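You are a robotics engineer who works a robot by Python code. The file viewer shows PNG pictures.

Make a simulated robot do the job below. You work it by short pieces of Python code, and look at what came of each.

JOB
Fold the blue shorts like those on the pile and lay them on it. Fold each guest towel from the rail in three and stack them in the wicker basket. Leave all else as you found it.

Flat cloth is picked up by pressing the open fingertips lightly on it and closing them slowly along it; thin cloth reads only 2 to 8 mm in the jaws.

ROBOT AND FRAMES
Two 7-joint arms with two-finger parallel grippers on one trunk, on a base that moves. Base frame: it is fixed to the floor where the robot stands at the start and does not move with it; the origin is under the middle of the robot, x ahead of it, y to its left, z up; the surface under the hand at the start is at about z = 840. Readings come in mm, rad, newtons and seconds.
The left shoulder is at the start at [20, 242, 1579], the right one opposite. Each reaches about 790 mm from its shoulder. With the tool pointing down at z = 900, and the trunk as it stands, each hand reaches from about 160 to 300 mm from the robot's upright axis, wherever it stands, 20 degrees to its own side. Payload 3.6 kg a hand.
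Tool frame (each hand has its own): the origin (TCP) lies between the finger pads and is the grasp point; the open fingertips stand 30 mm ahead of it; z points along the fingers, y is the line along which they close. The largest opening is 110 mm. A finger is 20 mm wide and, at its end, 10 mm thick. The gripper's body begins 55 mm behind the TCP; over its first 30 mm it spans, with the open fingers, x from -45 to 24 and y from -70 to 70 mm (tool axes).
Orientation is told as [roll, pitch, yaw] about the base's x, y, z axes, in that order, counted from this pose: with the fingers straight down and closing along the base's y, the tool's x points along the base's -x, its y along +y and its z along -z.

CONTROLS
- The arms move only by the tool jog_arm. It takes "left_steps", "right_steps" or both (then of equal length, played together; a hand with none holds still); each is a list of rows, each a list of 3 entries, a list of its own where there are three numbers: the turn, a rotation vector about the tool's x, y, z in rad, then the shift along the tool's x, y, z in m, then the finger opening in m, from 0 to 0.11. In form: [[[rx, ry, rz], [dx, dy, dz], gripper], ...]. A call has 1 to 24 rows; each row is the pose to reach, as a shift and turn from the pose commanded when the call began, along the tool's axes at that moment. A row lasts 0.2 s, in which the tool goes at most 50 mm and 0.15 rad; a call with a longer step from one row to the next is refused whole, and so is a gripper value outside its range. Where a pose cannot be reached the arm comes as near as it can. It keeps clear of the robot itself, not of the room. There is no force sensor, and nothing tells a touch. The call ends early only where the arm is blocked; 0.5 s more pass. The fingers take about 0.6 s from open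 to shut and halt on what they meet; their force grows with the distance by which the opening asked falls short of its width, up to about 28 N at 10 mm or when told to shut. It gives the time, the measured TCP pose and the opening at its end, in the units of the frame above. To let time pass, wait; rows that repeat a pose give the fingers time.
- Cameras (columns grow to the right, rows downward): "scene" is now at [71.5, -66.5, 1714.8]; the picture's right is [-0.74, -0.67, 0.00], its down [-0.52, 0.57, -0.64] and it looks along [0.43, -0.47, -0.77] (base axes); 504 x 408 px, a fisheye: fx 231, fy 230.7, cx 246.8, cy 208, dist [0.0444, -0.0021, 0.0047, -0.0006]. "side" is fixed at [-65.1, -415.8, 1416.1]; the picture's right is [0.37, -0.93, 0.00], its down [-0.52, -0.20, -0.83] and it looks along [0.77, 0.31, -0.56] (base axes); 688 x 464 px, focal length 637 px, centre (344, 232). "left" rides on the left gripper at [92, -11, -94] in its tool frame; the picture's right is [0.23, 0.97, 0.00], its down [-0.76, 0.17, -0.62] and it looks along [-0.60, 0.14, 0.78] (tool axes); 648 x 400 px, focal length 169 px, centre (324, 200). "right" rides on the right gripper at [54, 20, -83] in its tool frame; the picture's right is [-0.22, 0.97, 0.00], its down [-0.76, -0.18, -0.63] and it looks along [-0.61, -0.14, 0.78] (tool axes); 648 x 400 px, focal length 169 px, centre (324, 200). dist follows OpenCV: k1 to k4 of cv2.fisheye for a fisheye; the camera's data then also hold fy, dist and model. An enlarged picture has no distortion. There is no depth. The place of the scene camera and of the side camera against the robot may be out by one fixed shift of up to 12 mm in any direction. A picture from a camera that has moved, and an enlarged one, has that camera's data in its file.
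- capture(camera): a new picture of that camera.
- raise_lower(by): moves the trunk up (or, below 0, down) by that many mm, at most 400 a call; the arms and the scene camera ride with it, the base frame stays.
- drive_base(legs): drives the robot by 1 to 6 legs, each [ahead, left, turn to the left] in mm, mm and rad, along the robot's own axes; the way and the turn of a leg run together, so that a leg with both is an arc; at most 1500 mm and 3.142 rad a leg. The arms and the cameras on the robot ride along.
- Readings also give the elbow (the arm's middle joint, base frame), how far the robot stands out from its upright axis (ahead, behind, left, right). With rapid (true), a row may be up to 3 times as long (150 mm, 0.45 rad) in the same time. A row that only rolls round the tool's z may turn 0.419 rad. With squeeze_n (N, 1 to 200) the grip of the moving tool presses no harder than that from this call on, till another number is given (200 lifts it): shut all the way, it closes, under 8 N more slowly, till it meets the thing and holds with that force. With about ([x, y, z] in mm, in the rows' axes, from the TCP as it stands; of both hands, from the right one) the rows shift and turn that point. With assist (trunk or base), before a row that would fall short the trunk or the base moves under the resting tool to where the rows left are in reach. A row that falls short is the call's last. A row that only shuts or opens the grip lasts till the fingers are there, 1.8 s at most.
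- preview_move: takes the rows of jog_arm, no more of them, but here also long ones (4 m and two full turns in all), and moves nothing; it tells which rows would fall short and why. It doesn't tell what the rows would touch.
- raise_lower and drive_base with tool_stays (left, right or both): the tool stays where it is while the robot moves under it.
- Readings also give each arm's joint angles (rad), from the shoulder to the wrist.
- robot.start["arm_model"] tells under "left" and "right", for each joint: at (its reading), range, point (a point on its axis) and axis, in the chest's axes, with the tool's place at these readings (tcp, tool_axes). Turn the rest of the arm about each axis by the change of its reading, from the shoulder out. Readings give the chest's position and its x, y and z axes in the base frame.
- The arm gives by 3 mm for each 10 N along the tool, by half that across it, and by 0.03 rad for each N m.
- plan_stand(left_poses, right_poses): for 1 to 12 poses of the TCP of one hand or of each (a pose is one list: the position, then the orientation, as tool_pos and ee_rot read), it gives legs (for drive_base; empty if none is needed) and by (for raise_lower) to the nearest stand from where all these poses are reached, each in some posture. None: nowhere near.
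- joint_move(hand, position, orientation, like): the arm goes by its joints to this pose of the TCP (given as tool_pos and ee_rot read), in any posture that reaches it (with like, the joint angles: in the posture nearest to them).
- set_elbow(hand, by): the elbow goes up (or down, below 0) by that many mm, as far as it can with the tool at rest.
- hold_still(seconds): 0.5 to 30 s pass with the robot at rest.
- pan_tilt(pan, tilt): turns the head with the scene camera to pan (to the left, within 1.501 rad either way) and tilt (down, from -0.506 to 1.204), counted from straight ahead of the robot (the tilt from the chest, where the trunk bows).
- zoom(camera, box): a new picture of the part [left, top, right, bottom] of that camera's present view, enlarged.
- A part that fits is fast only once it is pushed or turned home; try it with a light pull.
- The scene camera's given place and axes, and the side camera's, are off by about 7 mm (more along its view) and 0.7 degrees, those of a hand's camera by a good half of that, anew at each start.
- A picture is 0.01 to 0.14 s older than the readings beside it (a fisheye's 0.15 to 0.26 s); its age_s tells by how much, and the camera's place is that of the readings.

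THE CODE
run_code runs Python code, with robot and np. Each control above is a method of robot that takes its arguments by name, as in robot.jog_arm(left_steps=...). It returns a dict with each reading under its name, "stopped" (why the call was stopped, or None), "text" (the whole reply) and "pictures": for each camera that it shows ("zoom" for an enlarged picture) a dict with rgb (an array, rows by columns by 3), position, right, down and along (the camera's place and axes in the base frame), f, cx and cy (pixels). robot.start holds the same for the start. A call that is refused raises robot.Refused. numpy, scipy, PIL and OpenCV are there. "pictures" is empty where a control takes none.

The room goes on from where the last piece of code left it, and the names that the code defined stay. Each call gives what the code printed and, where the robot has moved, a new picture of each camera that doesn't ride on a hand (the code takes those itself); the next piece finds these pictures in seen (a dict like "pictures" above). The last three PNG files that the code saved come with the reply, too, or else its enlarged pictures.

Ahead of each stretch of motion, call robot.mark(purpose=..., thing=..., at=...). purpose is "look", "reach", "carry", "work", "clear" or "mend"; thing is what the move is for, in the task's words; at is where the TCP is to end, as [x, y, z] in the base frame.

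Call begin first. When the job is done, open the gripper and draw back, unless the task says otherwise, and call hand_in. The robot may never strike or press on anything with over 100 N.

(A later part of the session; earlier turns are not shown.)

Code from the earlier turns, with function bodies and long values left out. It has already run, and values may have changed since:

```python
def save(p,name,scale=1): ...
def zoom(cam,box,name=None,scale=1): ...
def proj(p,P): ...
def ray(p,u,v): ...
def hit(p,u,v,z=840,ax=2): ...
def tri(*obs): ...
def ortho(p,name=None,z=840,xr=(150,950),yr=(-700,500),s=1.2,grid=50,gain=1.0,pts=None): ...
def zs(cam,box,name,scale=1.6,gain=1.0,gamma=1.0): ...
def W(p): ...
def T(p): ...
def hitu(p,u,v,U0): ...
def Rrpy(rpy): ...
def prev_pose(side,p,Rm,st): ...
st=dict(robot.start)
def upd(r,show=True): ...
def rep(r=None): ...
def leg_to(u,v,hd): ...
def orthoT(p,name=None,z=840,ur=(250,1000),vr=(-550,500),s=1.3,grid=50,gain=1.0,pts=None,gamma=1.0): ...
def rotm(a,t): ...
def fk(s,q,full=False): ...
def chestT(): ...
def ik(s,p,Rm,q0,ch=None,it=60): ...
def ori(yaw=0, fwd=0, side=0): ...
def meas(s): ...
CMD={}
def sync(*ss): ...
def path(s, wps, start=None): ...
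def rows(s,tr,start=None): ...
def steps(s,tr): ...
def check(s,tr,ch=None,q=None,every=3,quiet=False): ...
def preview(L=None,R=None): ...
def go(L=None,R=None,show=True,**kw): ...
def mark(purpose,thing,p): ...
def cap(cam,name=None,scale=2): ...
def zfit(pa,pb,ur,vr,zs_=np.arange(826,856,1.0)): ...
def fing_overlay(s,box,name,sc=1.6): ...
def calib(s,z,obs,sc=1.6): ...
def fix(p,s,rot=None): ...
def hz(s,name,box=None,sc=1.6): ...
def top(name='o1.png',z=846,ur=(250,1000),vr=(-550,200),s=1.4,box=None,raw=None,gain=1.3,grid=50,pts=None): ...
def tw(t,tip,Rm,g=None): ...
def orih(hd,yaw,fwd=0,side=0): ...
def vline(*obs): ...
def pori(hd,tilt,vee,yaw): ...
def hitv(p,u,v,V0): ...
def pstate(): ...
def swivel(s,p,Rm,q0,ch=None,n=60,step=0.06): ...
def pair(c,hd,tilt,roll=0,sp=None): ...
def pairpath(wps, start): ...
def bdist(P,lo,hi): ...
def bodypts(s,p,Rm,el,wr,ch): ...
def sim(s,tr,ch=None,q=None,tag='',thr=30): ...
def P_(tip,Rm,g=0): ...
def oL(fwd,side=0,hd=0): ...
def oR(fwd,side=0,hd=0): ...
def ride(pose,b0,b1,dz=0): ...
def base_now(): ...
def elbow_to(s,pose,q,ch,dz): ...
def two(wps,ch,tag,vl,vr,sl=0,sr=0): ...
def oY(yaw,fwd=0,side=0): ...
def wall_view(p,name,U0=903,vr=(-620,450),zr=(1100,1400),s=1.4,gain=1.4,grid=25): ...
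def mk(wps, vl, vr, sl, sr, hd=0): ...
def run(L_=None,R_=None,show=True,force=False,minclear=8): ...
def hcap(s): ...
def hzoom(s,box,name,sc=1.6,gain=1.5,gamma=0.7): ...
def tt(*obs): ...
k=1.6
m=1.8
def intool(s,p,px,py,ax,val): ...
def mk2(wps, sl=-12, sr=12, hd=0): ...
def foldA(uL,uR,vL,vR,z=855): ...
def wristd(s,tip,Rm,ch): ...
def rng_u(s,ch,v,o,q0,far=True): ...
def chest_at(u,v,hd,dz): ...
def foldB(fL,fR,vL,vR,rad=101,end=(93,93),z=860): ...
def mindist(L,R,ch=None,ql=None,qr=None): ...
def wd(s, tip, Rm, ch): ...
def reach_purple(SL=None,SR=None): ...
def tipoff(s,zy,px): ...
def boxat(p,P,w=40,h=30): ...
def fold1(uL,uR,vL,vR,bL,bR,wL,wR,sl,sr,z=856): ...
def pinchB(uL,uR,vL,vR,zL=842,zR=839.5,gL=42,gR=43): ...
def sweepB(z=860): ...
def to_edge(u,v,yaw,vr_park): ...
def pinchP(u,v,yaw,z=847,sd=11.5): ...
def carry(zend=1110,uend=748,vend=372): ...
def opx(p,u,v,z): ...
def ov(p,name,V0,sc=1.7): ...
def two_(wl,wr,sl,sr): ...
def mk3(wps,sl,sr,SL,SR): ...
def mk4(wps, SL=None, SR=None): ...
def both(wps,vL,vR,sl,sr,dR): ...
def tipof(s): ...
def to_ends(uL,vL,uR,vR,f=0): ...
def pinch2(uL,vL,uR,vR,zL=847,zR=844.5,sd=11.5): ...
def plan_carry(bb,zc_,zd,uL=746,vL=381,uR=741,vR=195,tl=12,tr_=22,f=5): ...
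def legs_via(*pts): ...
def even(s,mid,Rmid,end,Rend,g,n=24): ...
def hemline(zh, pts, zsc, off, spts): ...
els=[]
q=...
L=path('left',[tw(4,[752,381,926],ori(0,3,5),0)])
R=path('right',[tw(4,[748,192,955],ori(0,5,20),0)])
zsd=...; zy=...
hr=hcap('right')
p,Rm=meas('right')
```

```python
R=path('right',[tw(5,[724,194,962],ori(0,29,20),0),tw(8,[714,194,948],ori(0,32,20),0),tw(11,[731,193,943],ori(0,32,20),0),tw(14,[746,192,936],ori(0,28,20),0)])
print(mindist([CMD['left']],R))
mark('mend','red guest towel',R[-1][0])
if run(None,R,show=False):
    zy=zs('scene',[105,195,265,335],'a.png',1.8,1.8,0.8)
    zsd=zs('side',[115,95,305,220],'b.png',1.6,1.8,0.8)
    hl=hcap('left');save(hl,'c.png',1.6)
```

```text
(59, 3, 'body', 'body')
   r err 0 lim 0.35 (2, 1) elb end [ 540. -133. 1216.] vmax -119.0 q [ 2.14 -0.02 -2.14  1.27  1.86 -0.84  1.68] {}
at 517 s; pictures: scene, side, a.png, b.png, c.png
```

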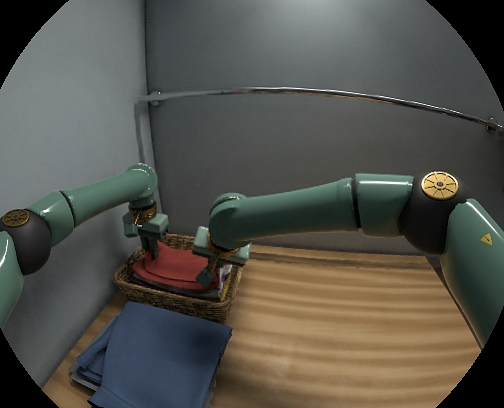

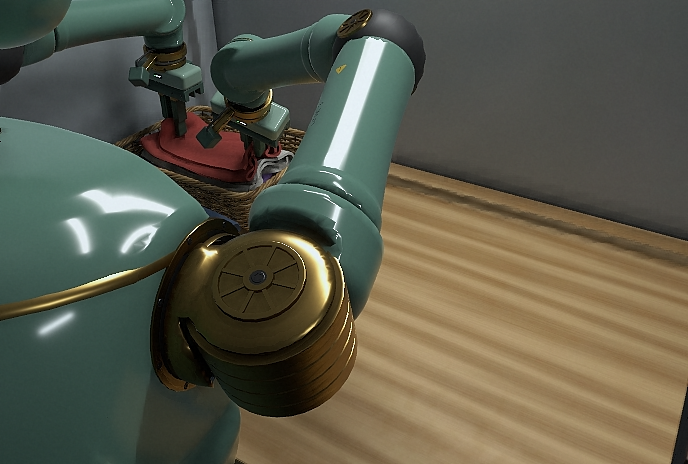

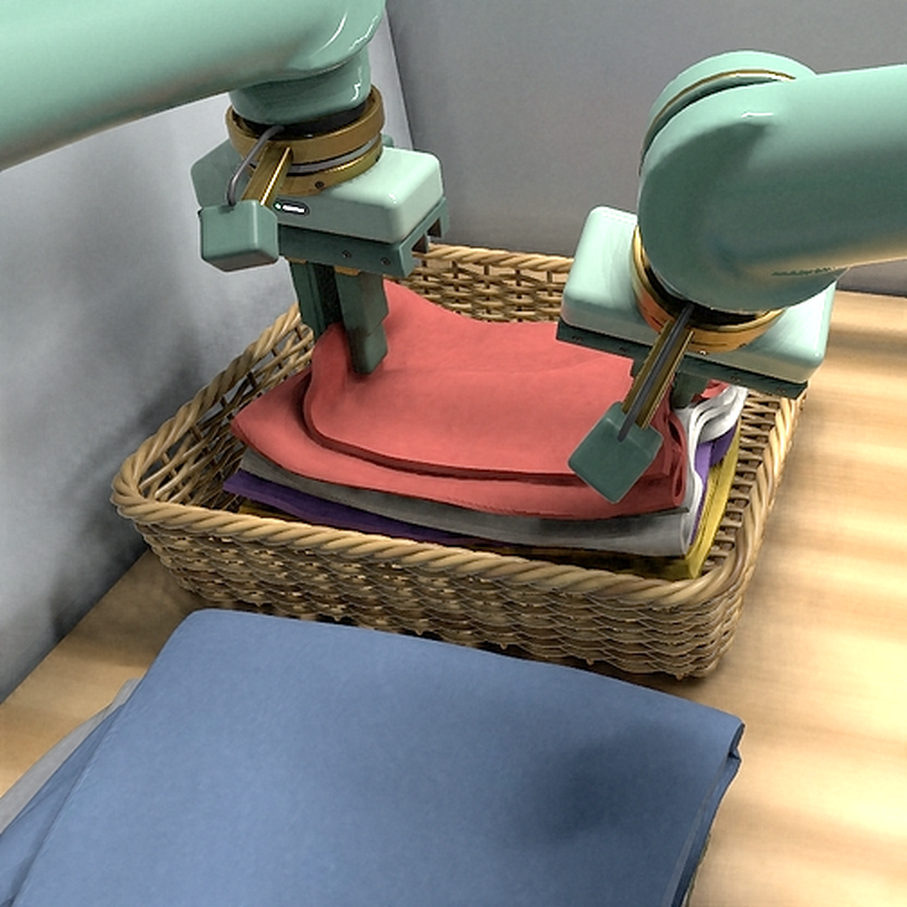

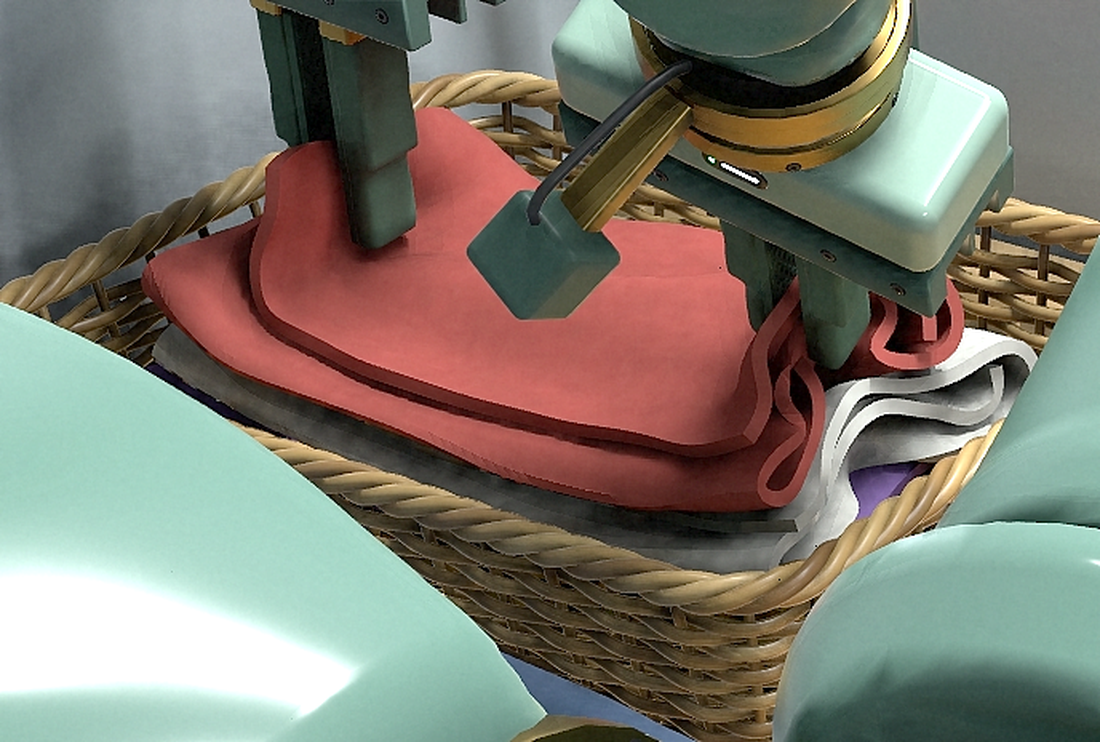

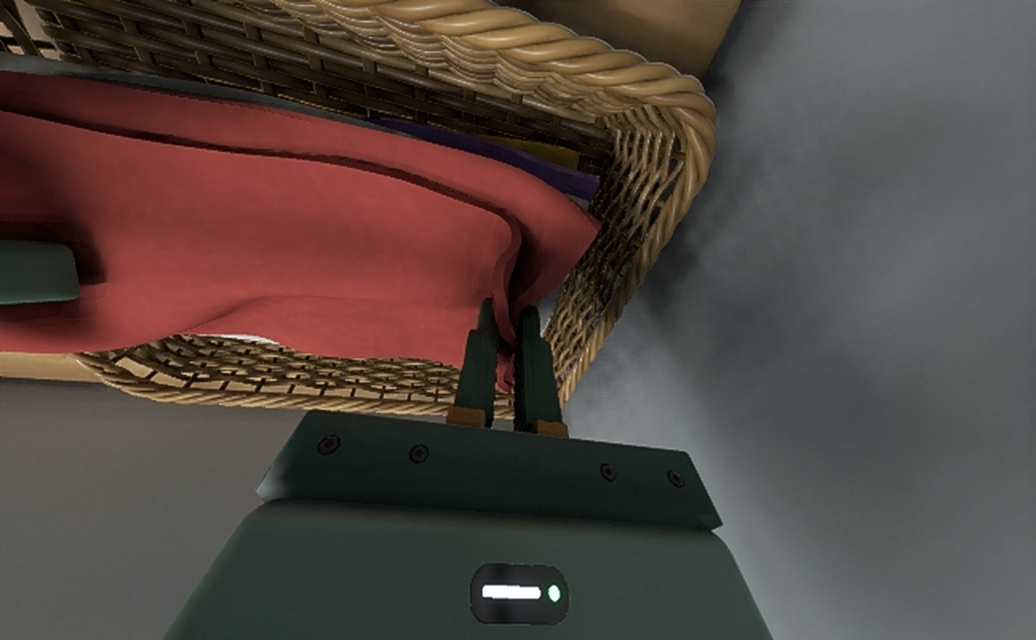

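```python
R=path('right',[tw(3,[750,193,964],ori(0,26,20),0),tw(6,[778,194,964],ori(0,20,20),0),tw(9,[781,194,944],ori(0,14,20),0),tw(15,[746,192,939],ori(0,5,20),0)])
print(mindist([CMD['left']],R))
mark('mend','red guest towel',R[-1][0])
if run(None,R,show=False):
    zy=zs('scene',[105,195,265,335],'a.png',1.8,1.8,0.8)
    zsd=zs('side',[115,95,305,220],'b.png',1.6,1.8,0.8)
    hl=hcap('left');save(hl,'c.png',1.6)
```

```text
(58, 7, 'body', 'body')
   r err 0 lim 0.27 (2, 11) elb end [ 545. -107. 1154.] vmax -95.0 q [ 1.91 -0.08 -1.79  0.74  2.35 -1.39  1.33] {}
at 521 s; pictures: scene, side, a.png, b.png, c.png
```

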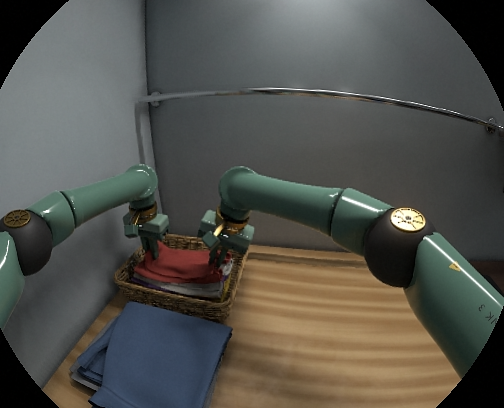

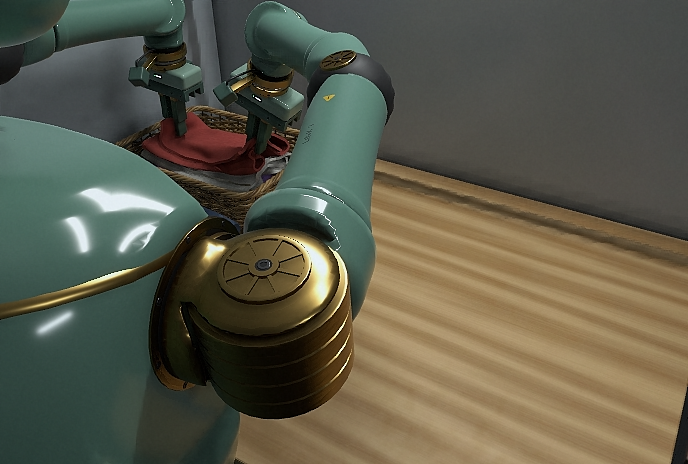

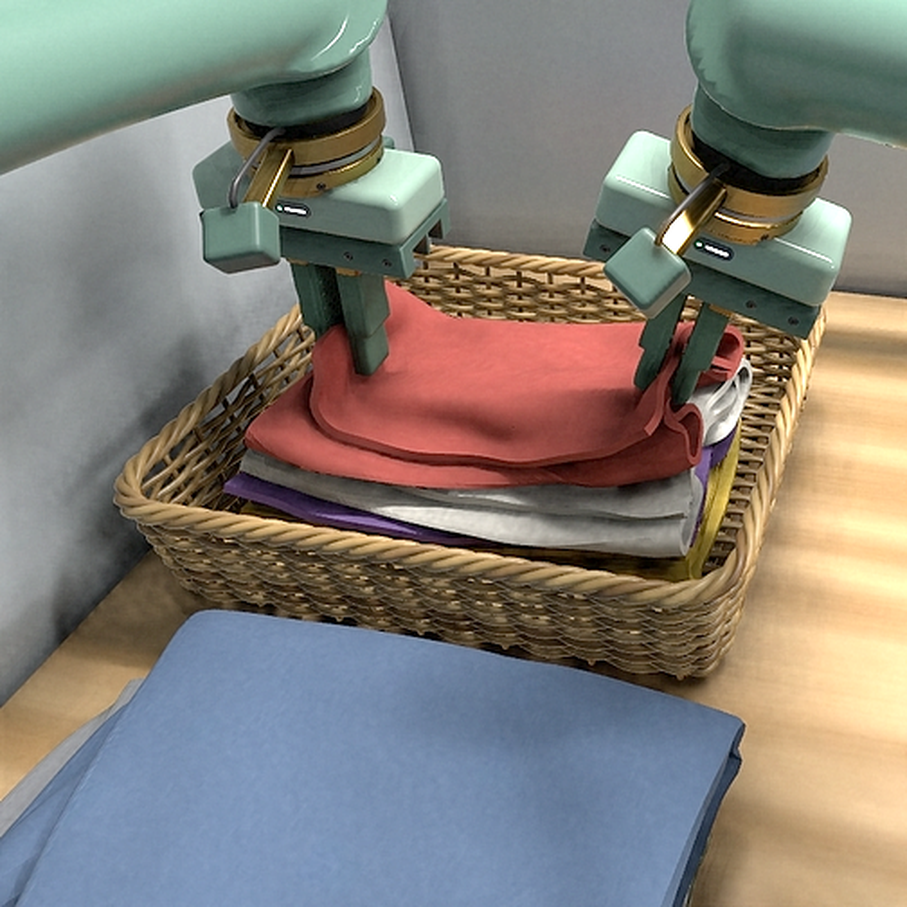

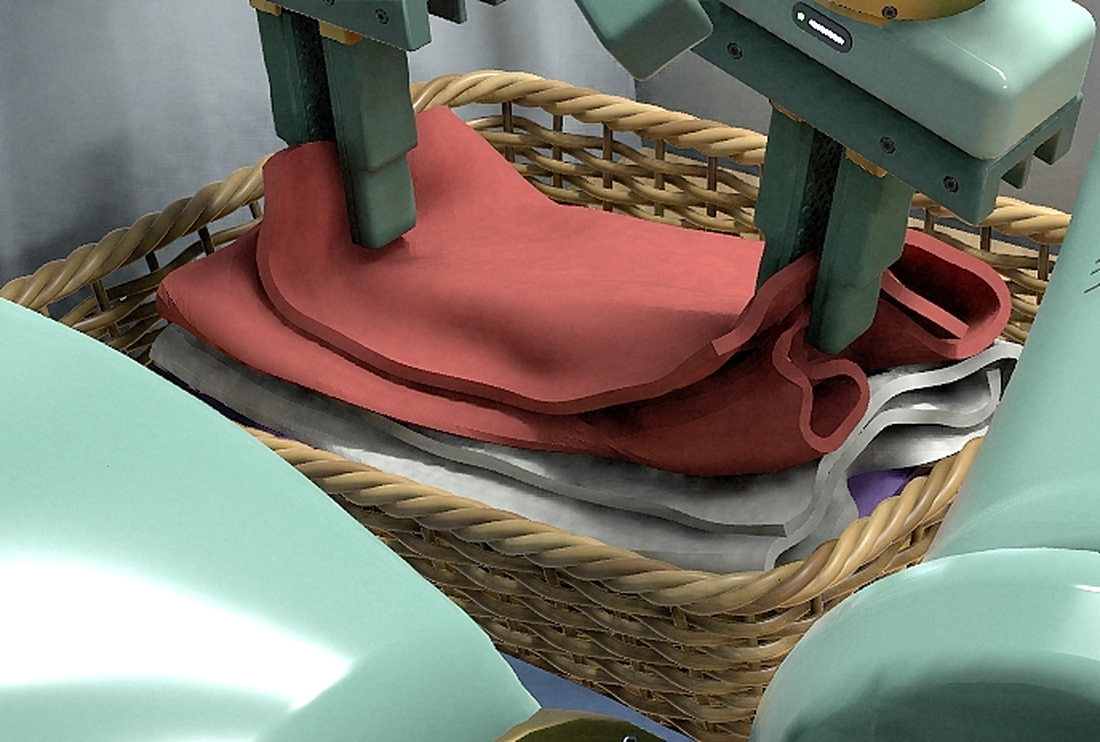

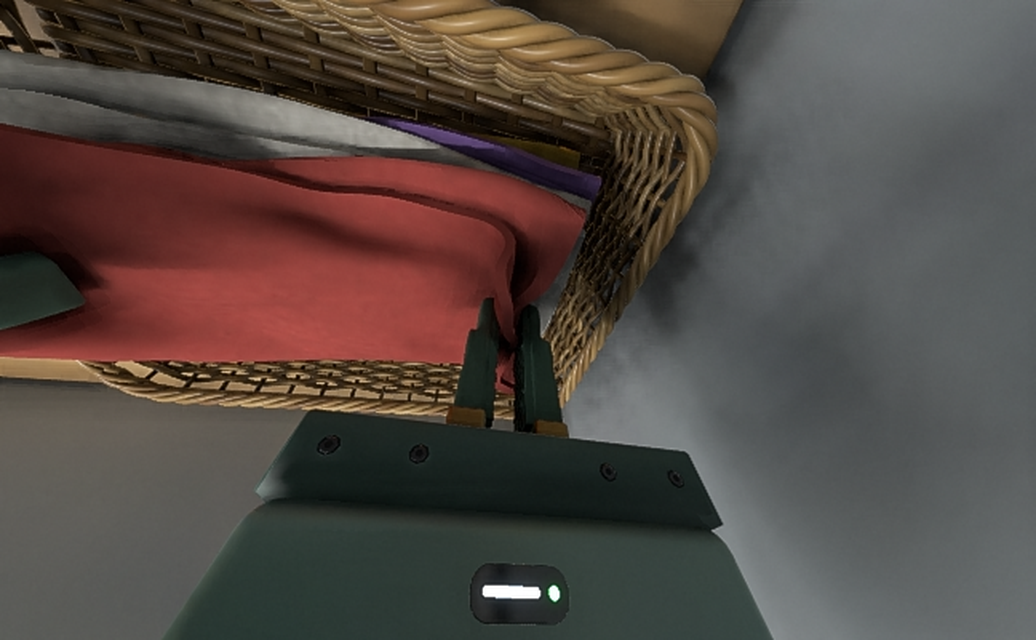

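```python
L=path('left',[tw(6,[745,382,985],ori(0,4,9),0),tw(9,[743,381,985],ori(0,4,9),0)])
R=path('right',[tw(4,[738,194,975],ori(0,20,20),0),tw(9,[708,197,990],ori(0,45,20),0)])
print(mindist(L,R))
q=np.array(st['left_joint angles']);els=[]
for p,Rm,g in L:
    q,e,er,el,wr=ik('left',p,Rm,q);els.append(el[1])
print(np.round(els))
mark('mend','red guest towel',R[-1][0])
if max(els)<396 and run(L,R,show=False):
    zy=zs('scene',[105,180,265,335],'a.png',1.8,1.8,0.8)
    zsd=zs('side',[115,65,305,200],'b.png',1.6,1.8,0.8)
    hl=hcap('left');hr=hcap('right');save(hl,'c.png',1.6)
```

```text
(55, 5, 'body', 'body')
[382. 383. 384. 385. 385. 386. 387. 388. 388.]
   l err 0 lim 0.48 (5, 6) elb end [ 441.  388. 1197.] vmax 388.0 q [ 2.07  0.34 -1.97  0.81  2.38 -1.84  0.83] {'wall': (27, 'upper', 9)}
   r err 0 lim 0.32 (2, 9) elb end [ 506. -122. 1282.] vmax -114.0 q [ 2.38 -0.08 -2.23  1.61  1.41 -0.88  2.28] {}
at 524 s; pictures: scene, side, a.png, b.png, c.png
```

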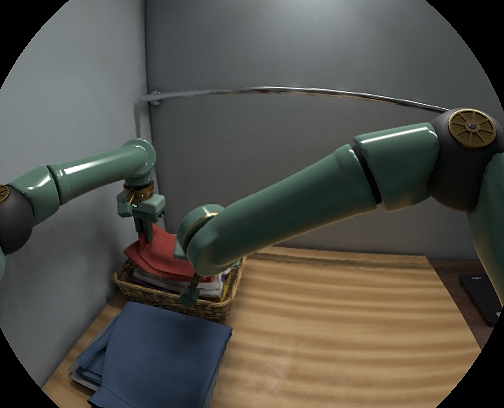

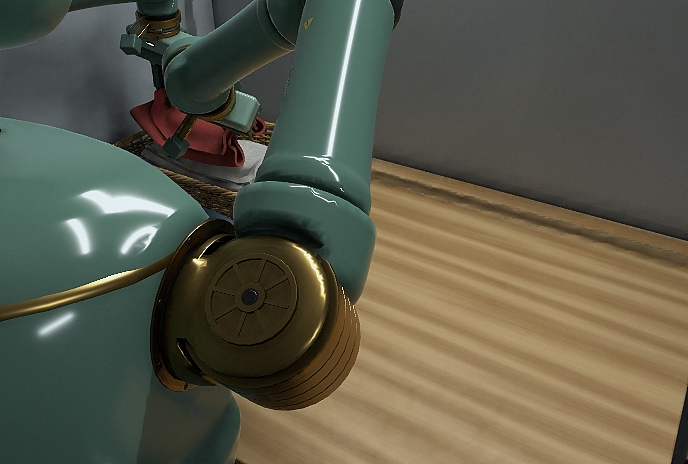

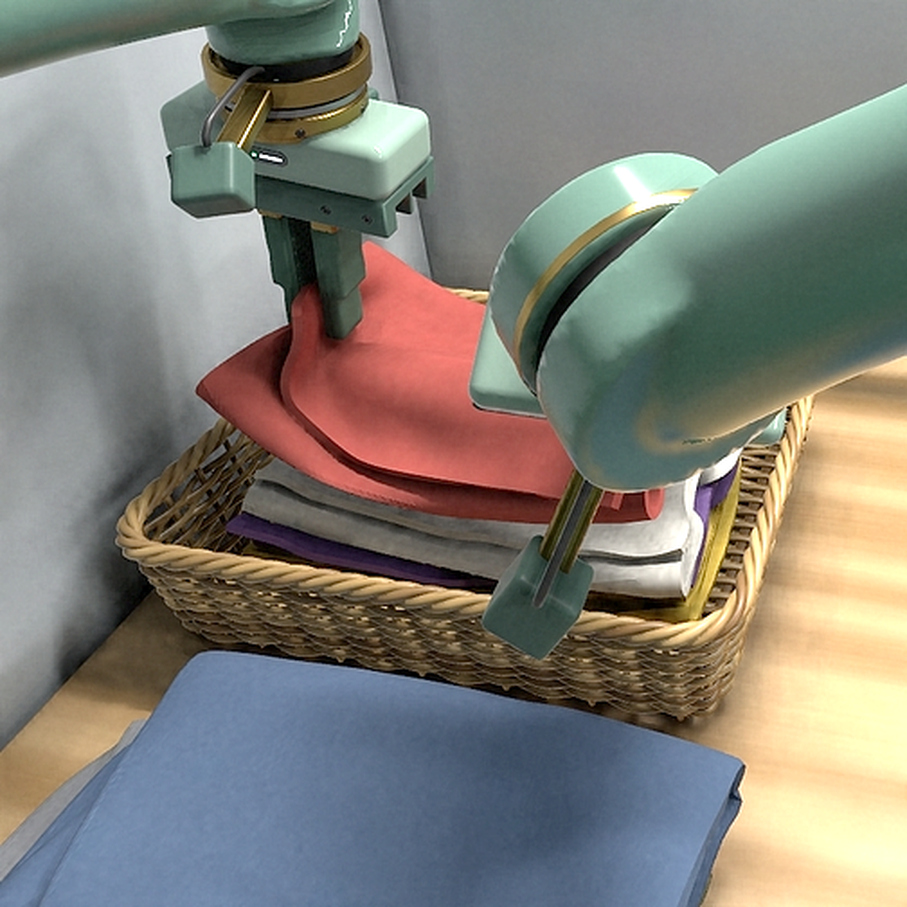

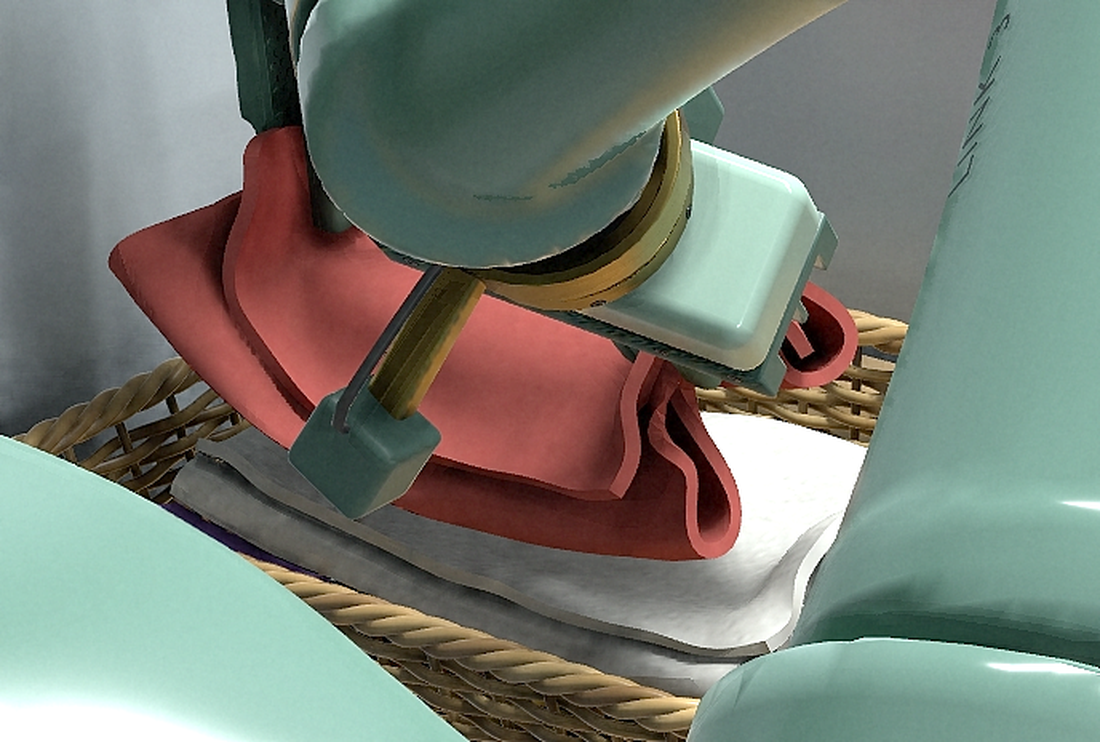

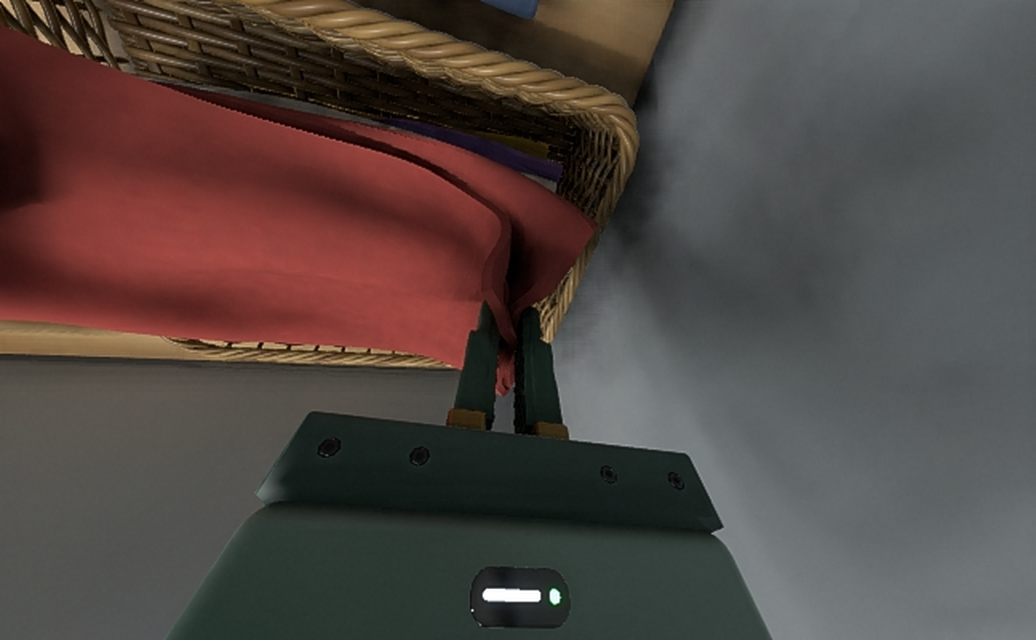

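```python
print('near',tt((zy,655/m,519/m),(zsd,712/k,557/k)),[hitv(zsd,712/k,557/k,V0) for V0 in (175,185)])
print('far',[hitv(zsd,820/k,386/k,V0) for V0 in (165,175,185)],[hitv(zsd,857/k,335/k,V0) for V0 in (165,175)])
print('mid',[hitu(zy,450/m,513/m,U0) for U0 in (675,685,695)])
save(hr,'a.png',1.6)
```

```text
near (array([679.6, 179.5, 942.9]), [3.4, 3.4]) [array([678.5, 175. , 947.4]), array([689.9, 185. , 939.5])]
far [array([720.4, 165. , 986. ]), array([732.7, 175. , 978.6]), array([744.9, 185. , 971.3])] [array([739. , 165. , 994.6]), array([751.5, 175. , 987.4])]
mid [array([675. , 282.8, 928.8]), array([685. , 289.7, 918. ]), array([695. , 296.7, 907.2])]
at 524 s; pictures: a.png
```

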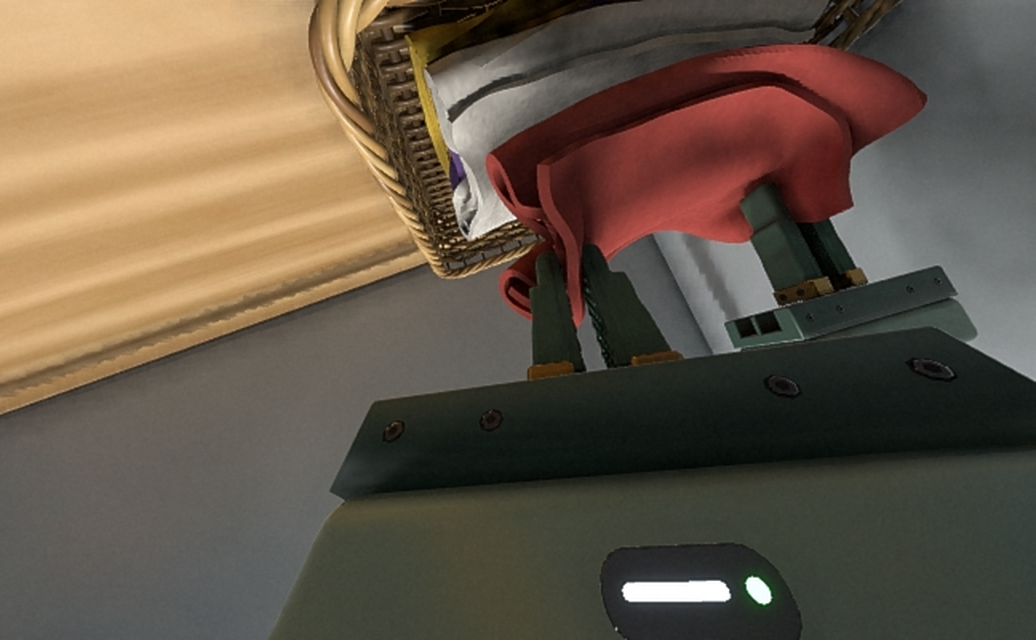

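```python
L=path('left',[tw(5,[746,382,950],ori(0,4,8),0),tw(8,[749,383,934],ori(0,3,6),0),tw(12,[753,383,923],ori(0,3,5),0)])
R=path('right',[tw(5,[718,196,953],ori(0,48,20),0),tw(8,[733,195,947],ori(0,51,20),0),tw(12,[751,194,942],ori(0,52,20),0)])
print(mindist(L,R));sim('left',L);sim('right',R)
mark('carry','red guest towel',R[-1][0])
if run(L,R,show=False):
    zy=zs('scene',[105,180,265,335],'a.png',1.8,1.8,0.8)
    zsd=zs('side',[115,95,305,220],'b.png',1.6,1.8,0.8)
    hl=hcap('left');hr=hcap('right');zr=hzoom('right',[240,40,560,240],'c.png',1.6,1.6,0.8)
```

```text
(74, 12, 'body', 'body')
   l err 0 lim 0.45 (5, 1) elb end [ 453.  378. 1161.] vmax 389.0 q [ 1.95  0.3  -2.01  0.68  2.4  -1.71  0.68] {'wall': (27, 'upper', 3)}
   r err 0 lim 0.34 (2, 5) elb end [ 536. -124. 1218.] vmax -124.0 q [ 2.16 -0.06 -2.22  1.51  1.1  -0.97  2.38] {'bn': (18, 'cam', 12), 'br': (26, 'cam', 12)}
   l err 0 lim 0.45 (5, 1) elb end [ 453.  378. 1161.] vmax 389.0 q [ 1.95  0.3  -2.01  0.68  2.4  -1.71  0.68] {'wall': (27, 'upper', 3)}
   r err 0 lim 0.34 (2, 5) elb end [ 536. -124. 1218.] vmax -124.0 q [ 2.16 -0.06 -2.22  1.51  1.1  -0.97  2.38] {'bn': (18, 'cam', 12), 'br': (26, 'cam', 12)}
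at 527 s; pictures: scene, side, a.png, b.png, c.png
```

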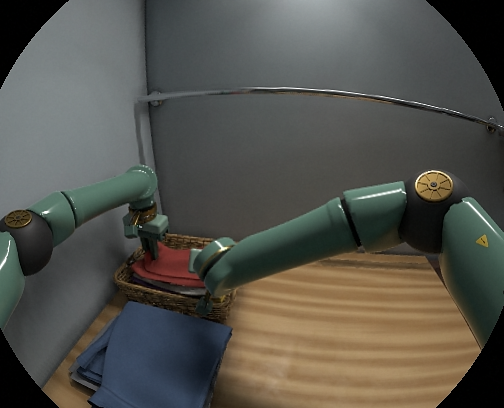

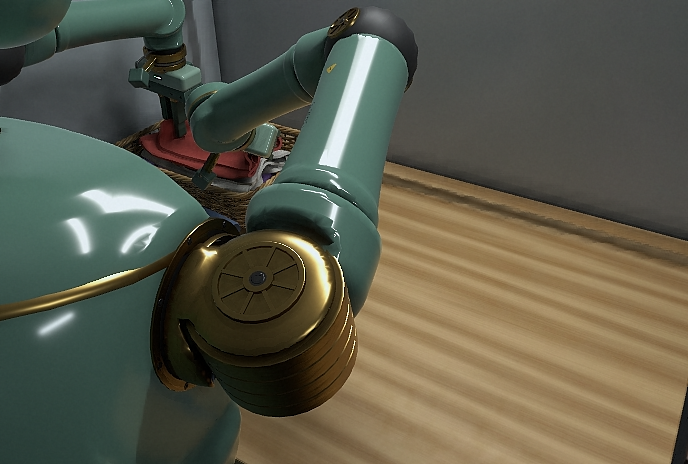

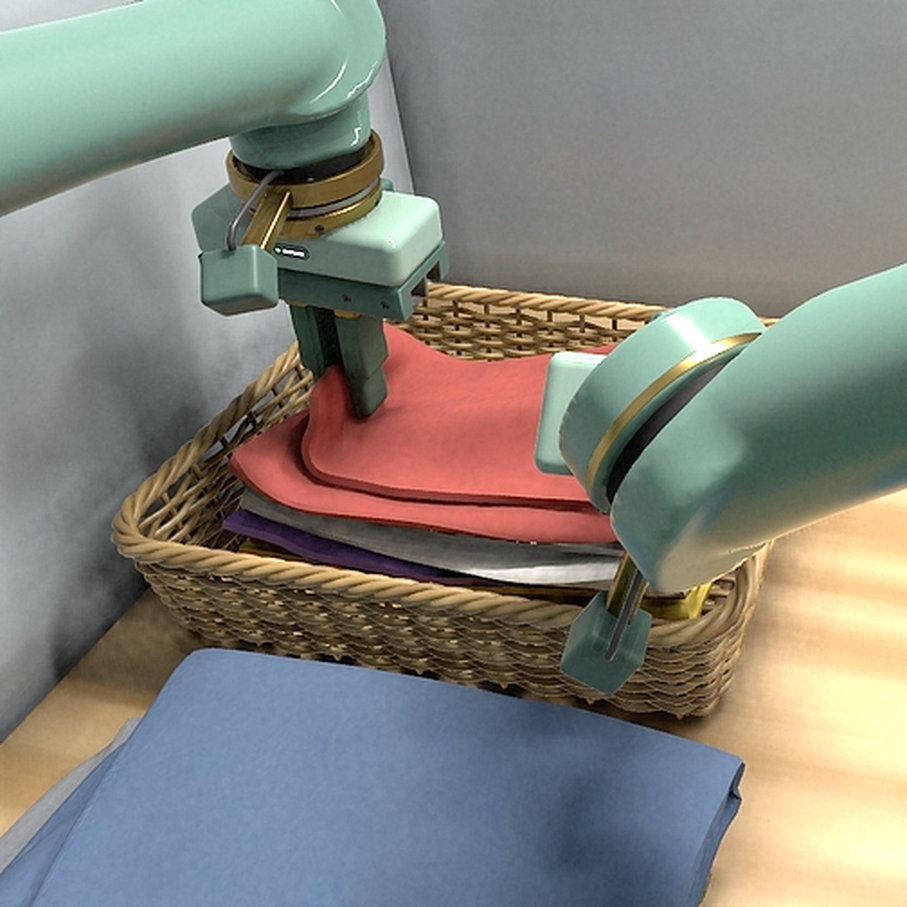

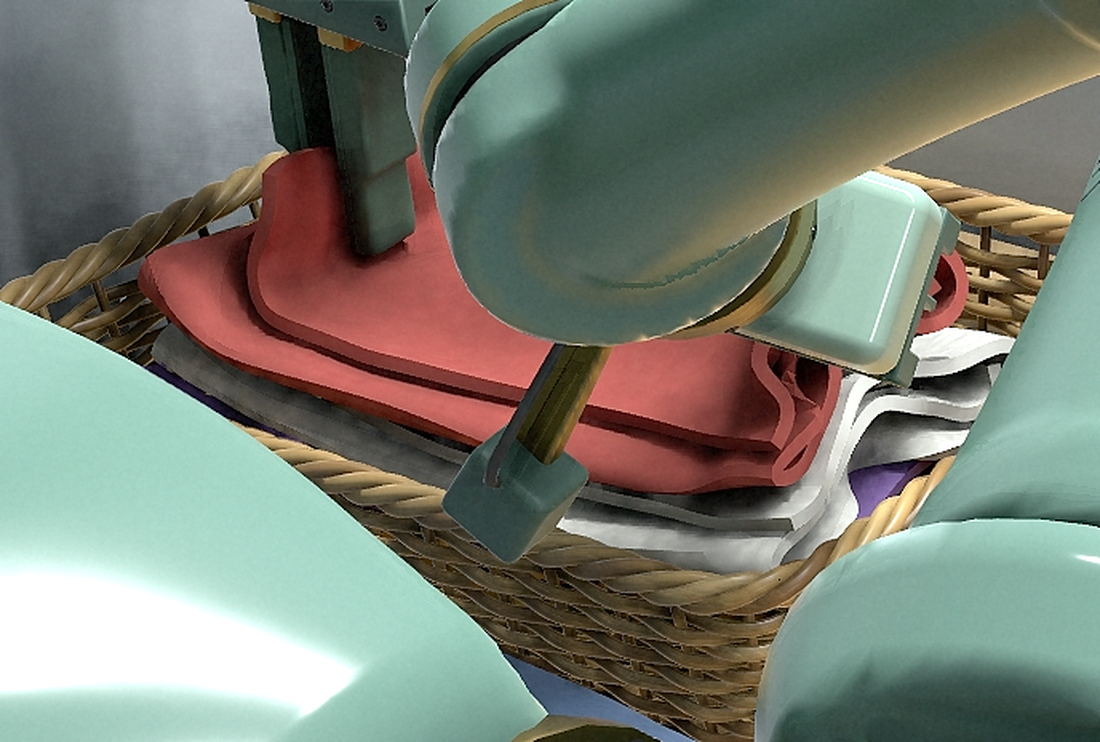

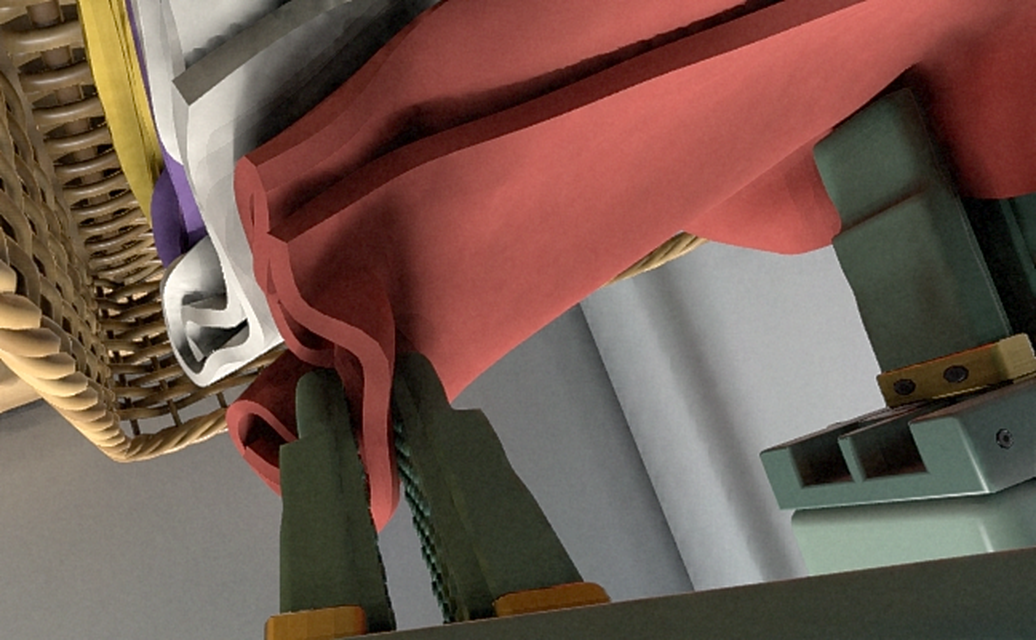

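```python
L=path('left',[tw(3,[753,387,925],ori(0,3,5),48),tw(6,[752,388,952],ori(0,4,6),50),tw(11,[748,380,1005],ori(0,5,11),44)])
R=path('right',[tw(3,[751,189,944],ori(0,52,20),48),tw(6,[742,184,970],ori(0,47,20),50),tw(11,[722,172,1015],ori(0,30,20),44)])
mark('clear','red guest towel',L[-1][0])
run(L,R)
zy=zs('scene',[105,195,265,335],'a.png',1.8,1.8,0.8)
zsd=zs('side',[115,95,305,220],'b.png',1.6,1.8,0.8)
hl=hcap('left');hr=hcap('right');save(hl,'c.png',1.6)
```

```text
l err 0 lim 0.47 (5, 11) elb end [ 443.  379. 1207.] vmax 385.0 q [ 2.1   0.3  -1.99  0.78  2.39 -1.86  0.84] {'wall': (23, 'body', 3)}
   r err 0 lim 0.38 (2, 1) elb end [ 524. -166. 1270.] vmax -133.0 q [ 2.32  0.08 -2.08  1.46  1.91 -0.95  1.75] {'bn': (18, 'cam', 1), 'br': (25, 'cam', 2)}
t 529.8 base [118.5   4.9] 10.5 chest [ 190.8   17.5 1126. ] pitch 12.0 out [720.0, 320.0, 390.0, 320.0]
  left [ 745.8  374.6 1034.4] z [ 0.08  0.19 -0.98] y [-0.02  0.98  0.19] open 43.6 elbow [ 442.8  379.1 1207.1] q [ 2.1   0.31 -1.98  0.78  2.39 -1.87  0.84]
  right [ 707.2  162.  1039.7] z [ 0.47  0.34 -0.81] y [-0.17  0.94  0.29] open 43.9 elbow [ 532.5 -172.7 1256.1] q [ 2.26  0.11 -1.99  1.46  1.86 -1.04  1.78]
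at 530 s; pictures: scene, side, a.png, b.png, c.png
```

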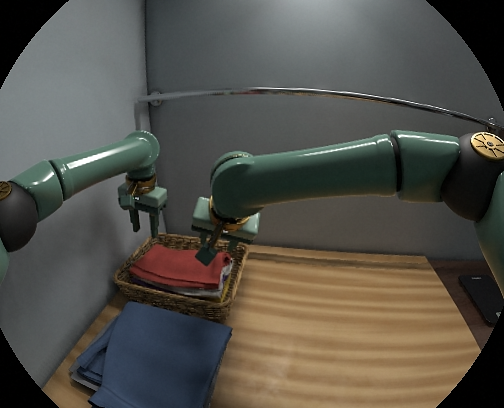

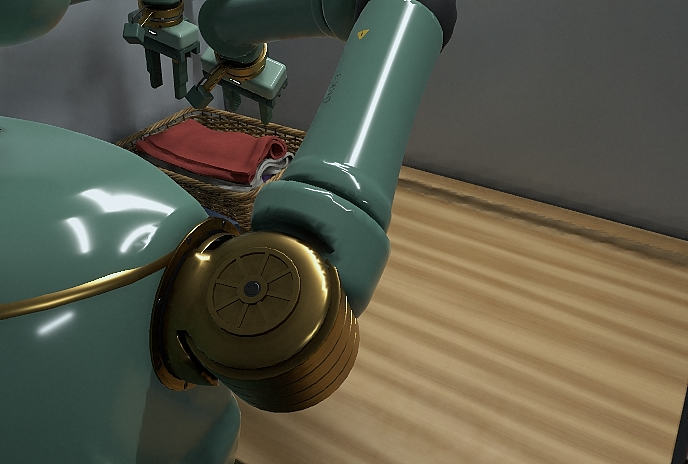

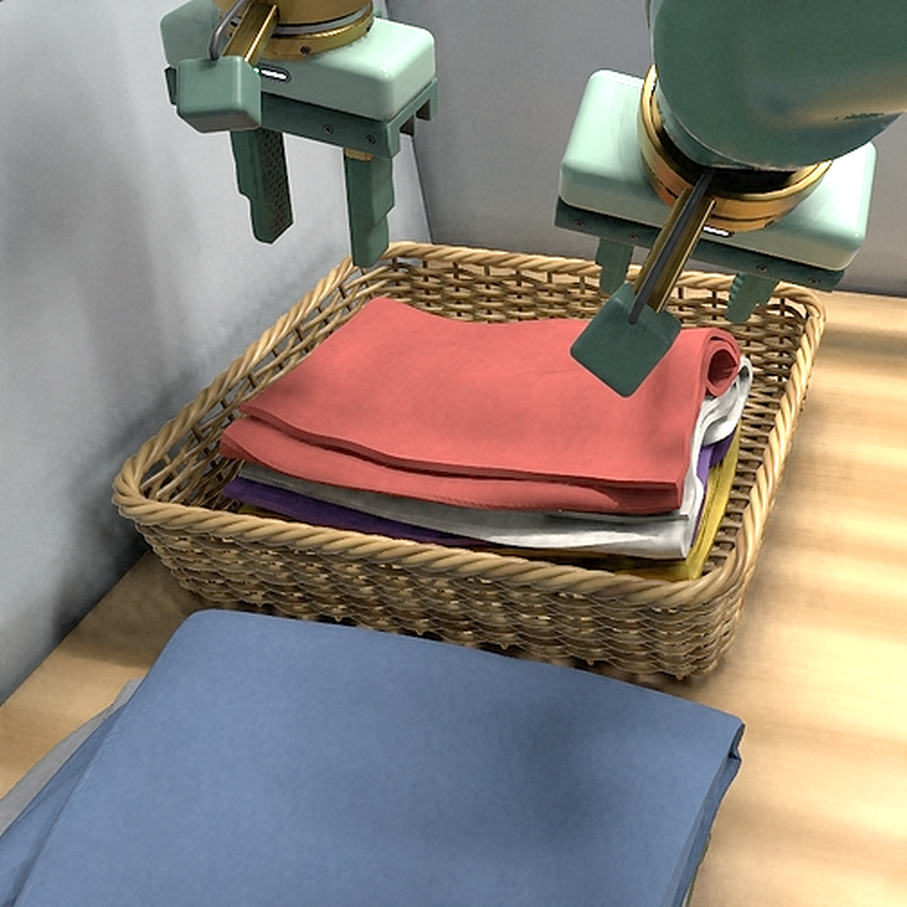

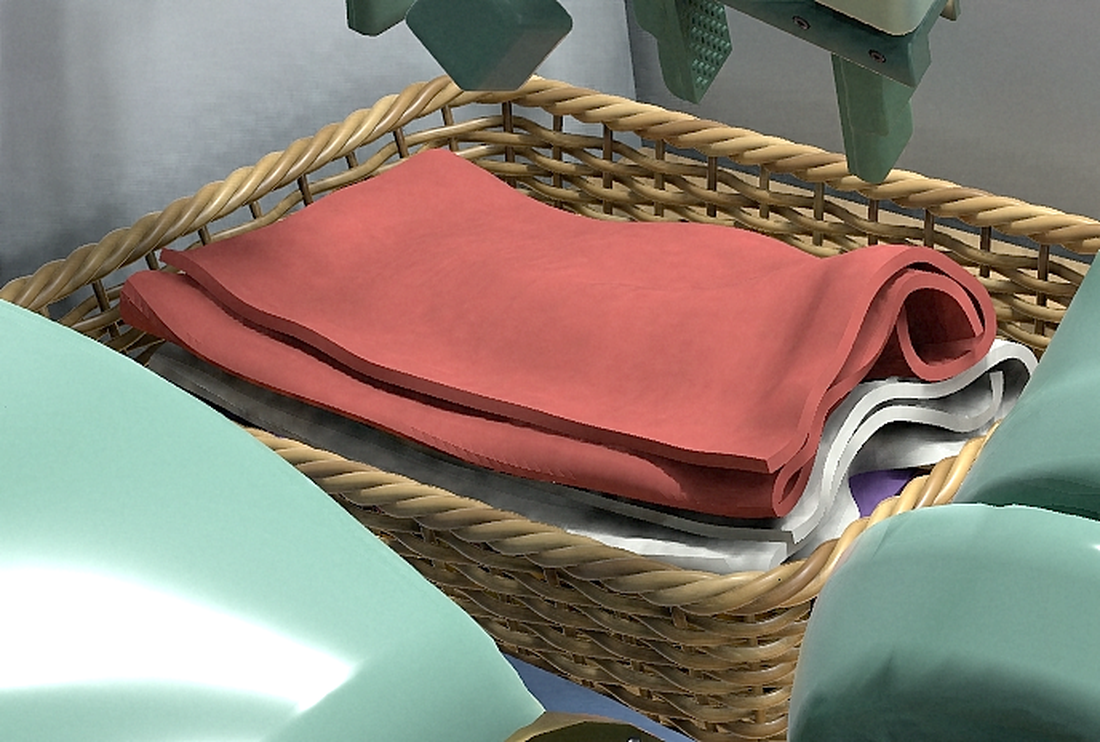

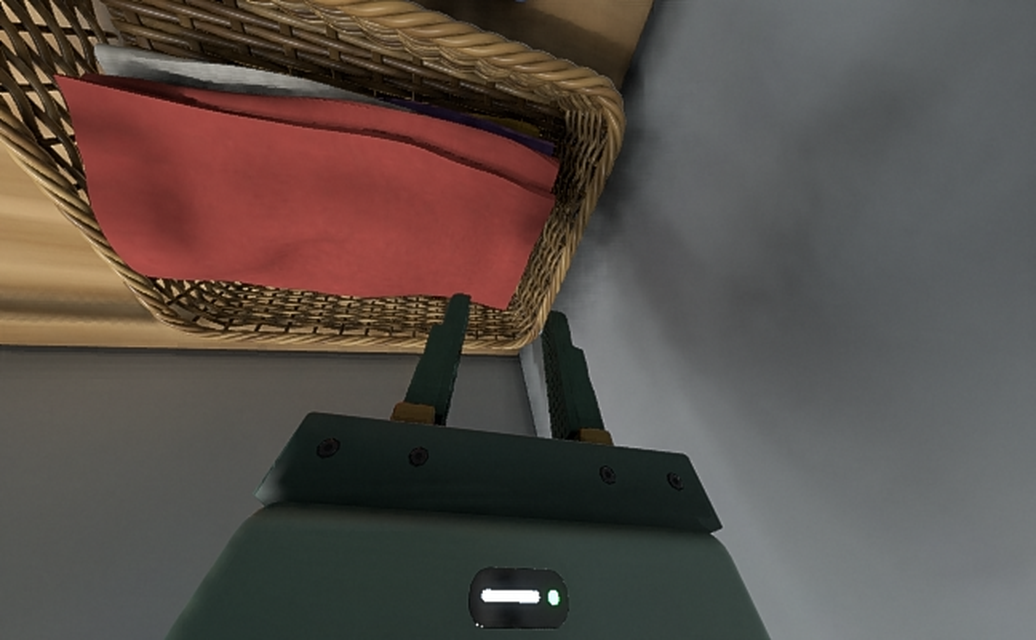

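```python
zy=zs('scene',[205,240,245,290],'a.png',1.8,1.8,0.8)
zsd=zs('side',[240,122,305,192],'b.png',1.6,2.0,0.8)
zr=hzoom('right',[270,60,470,200],'c.png',1.6,1.6,0.8)
```

```text
at 530 s; pictures: a.png, b.png, c.png
```

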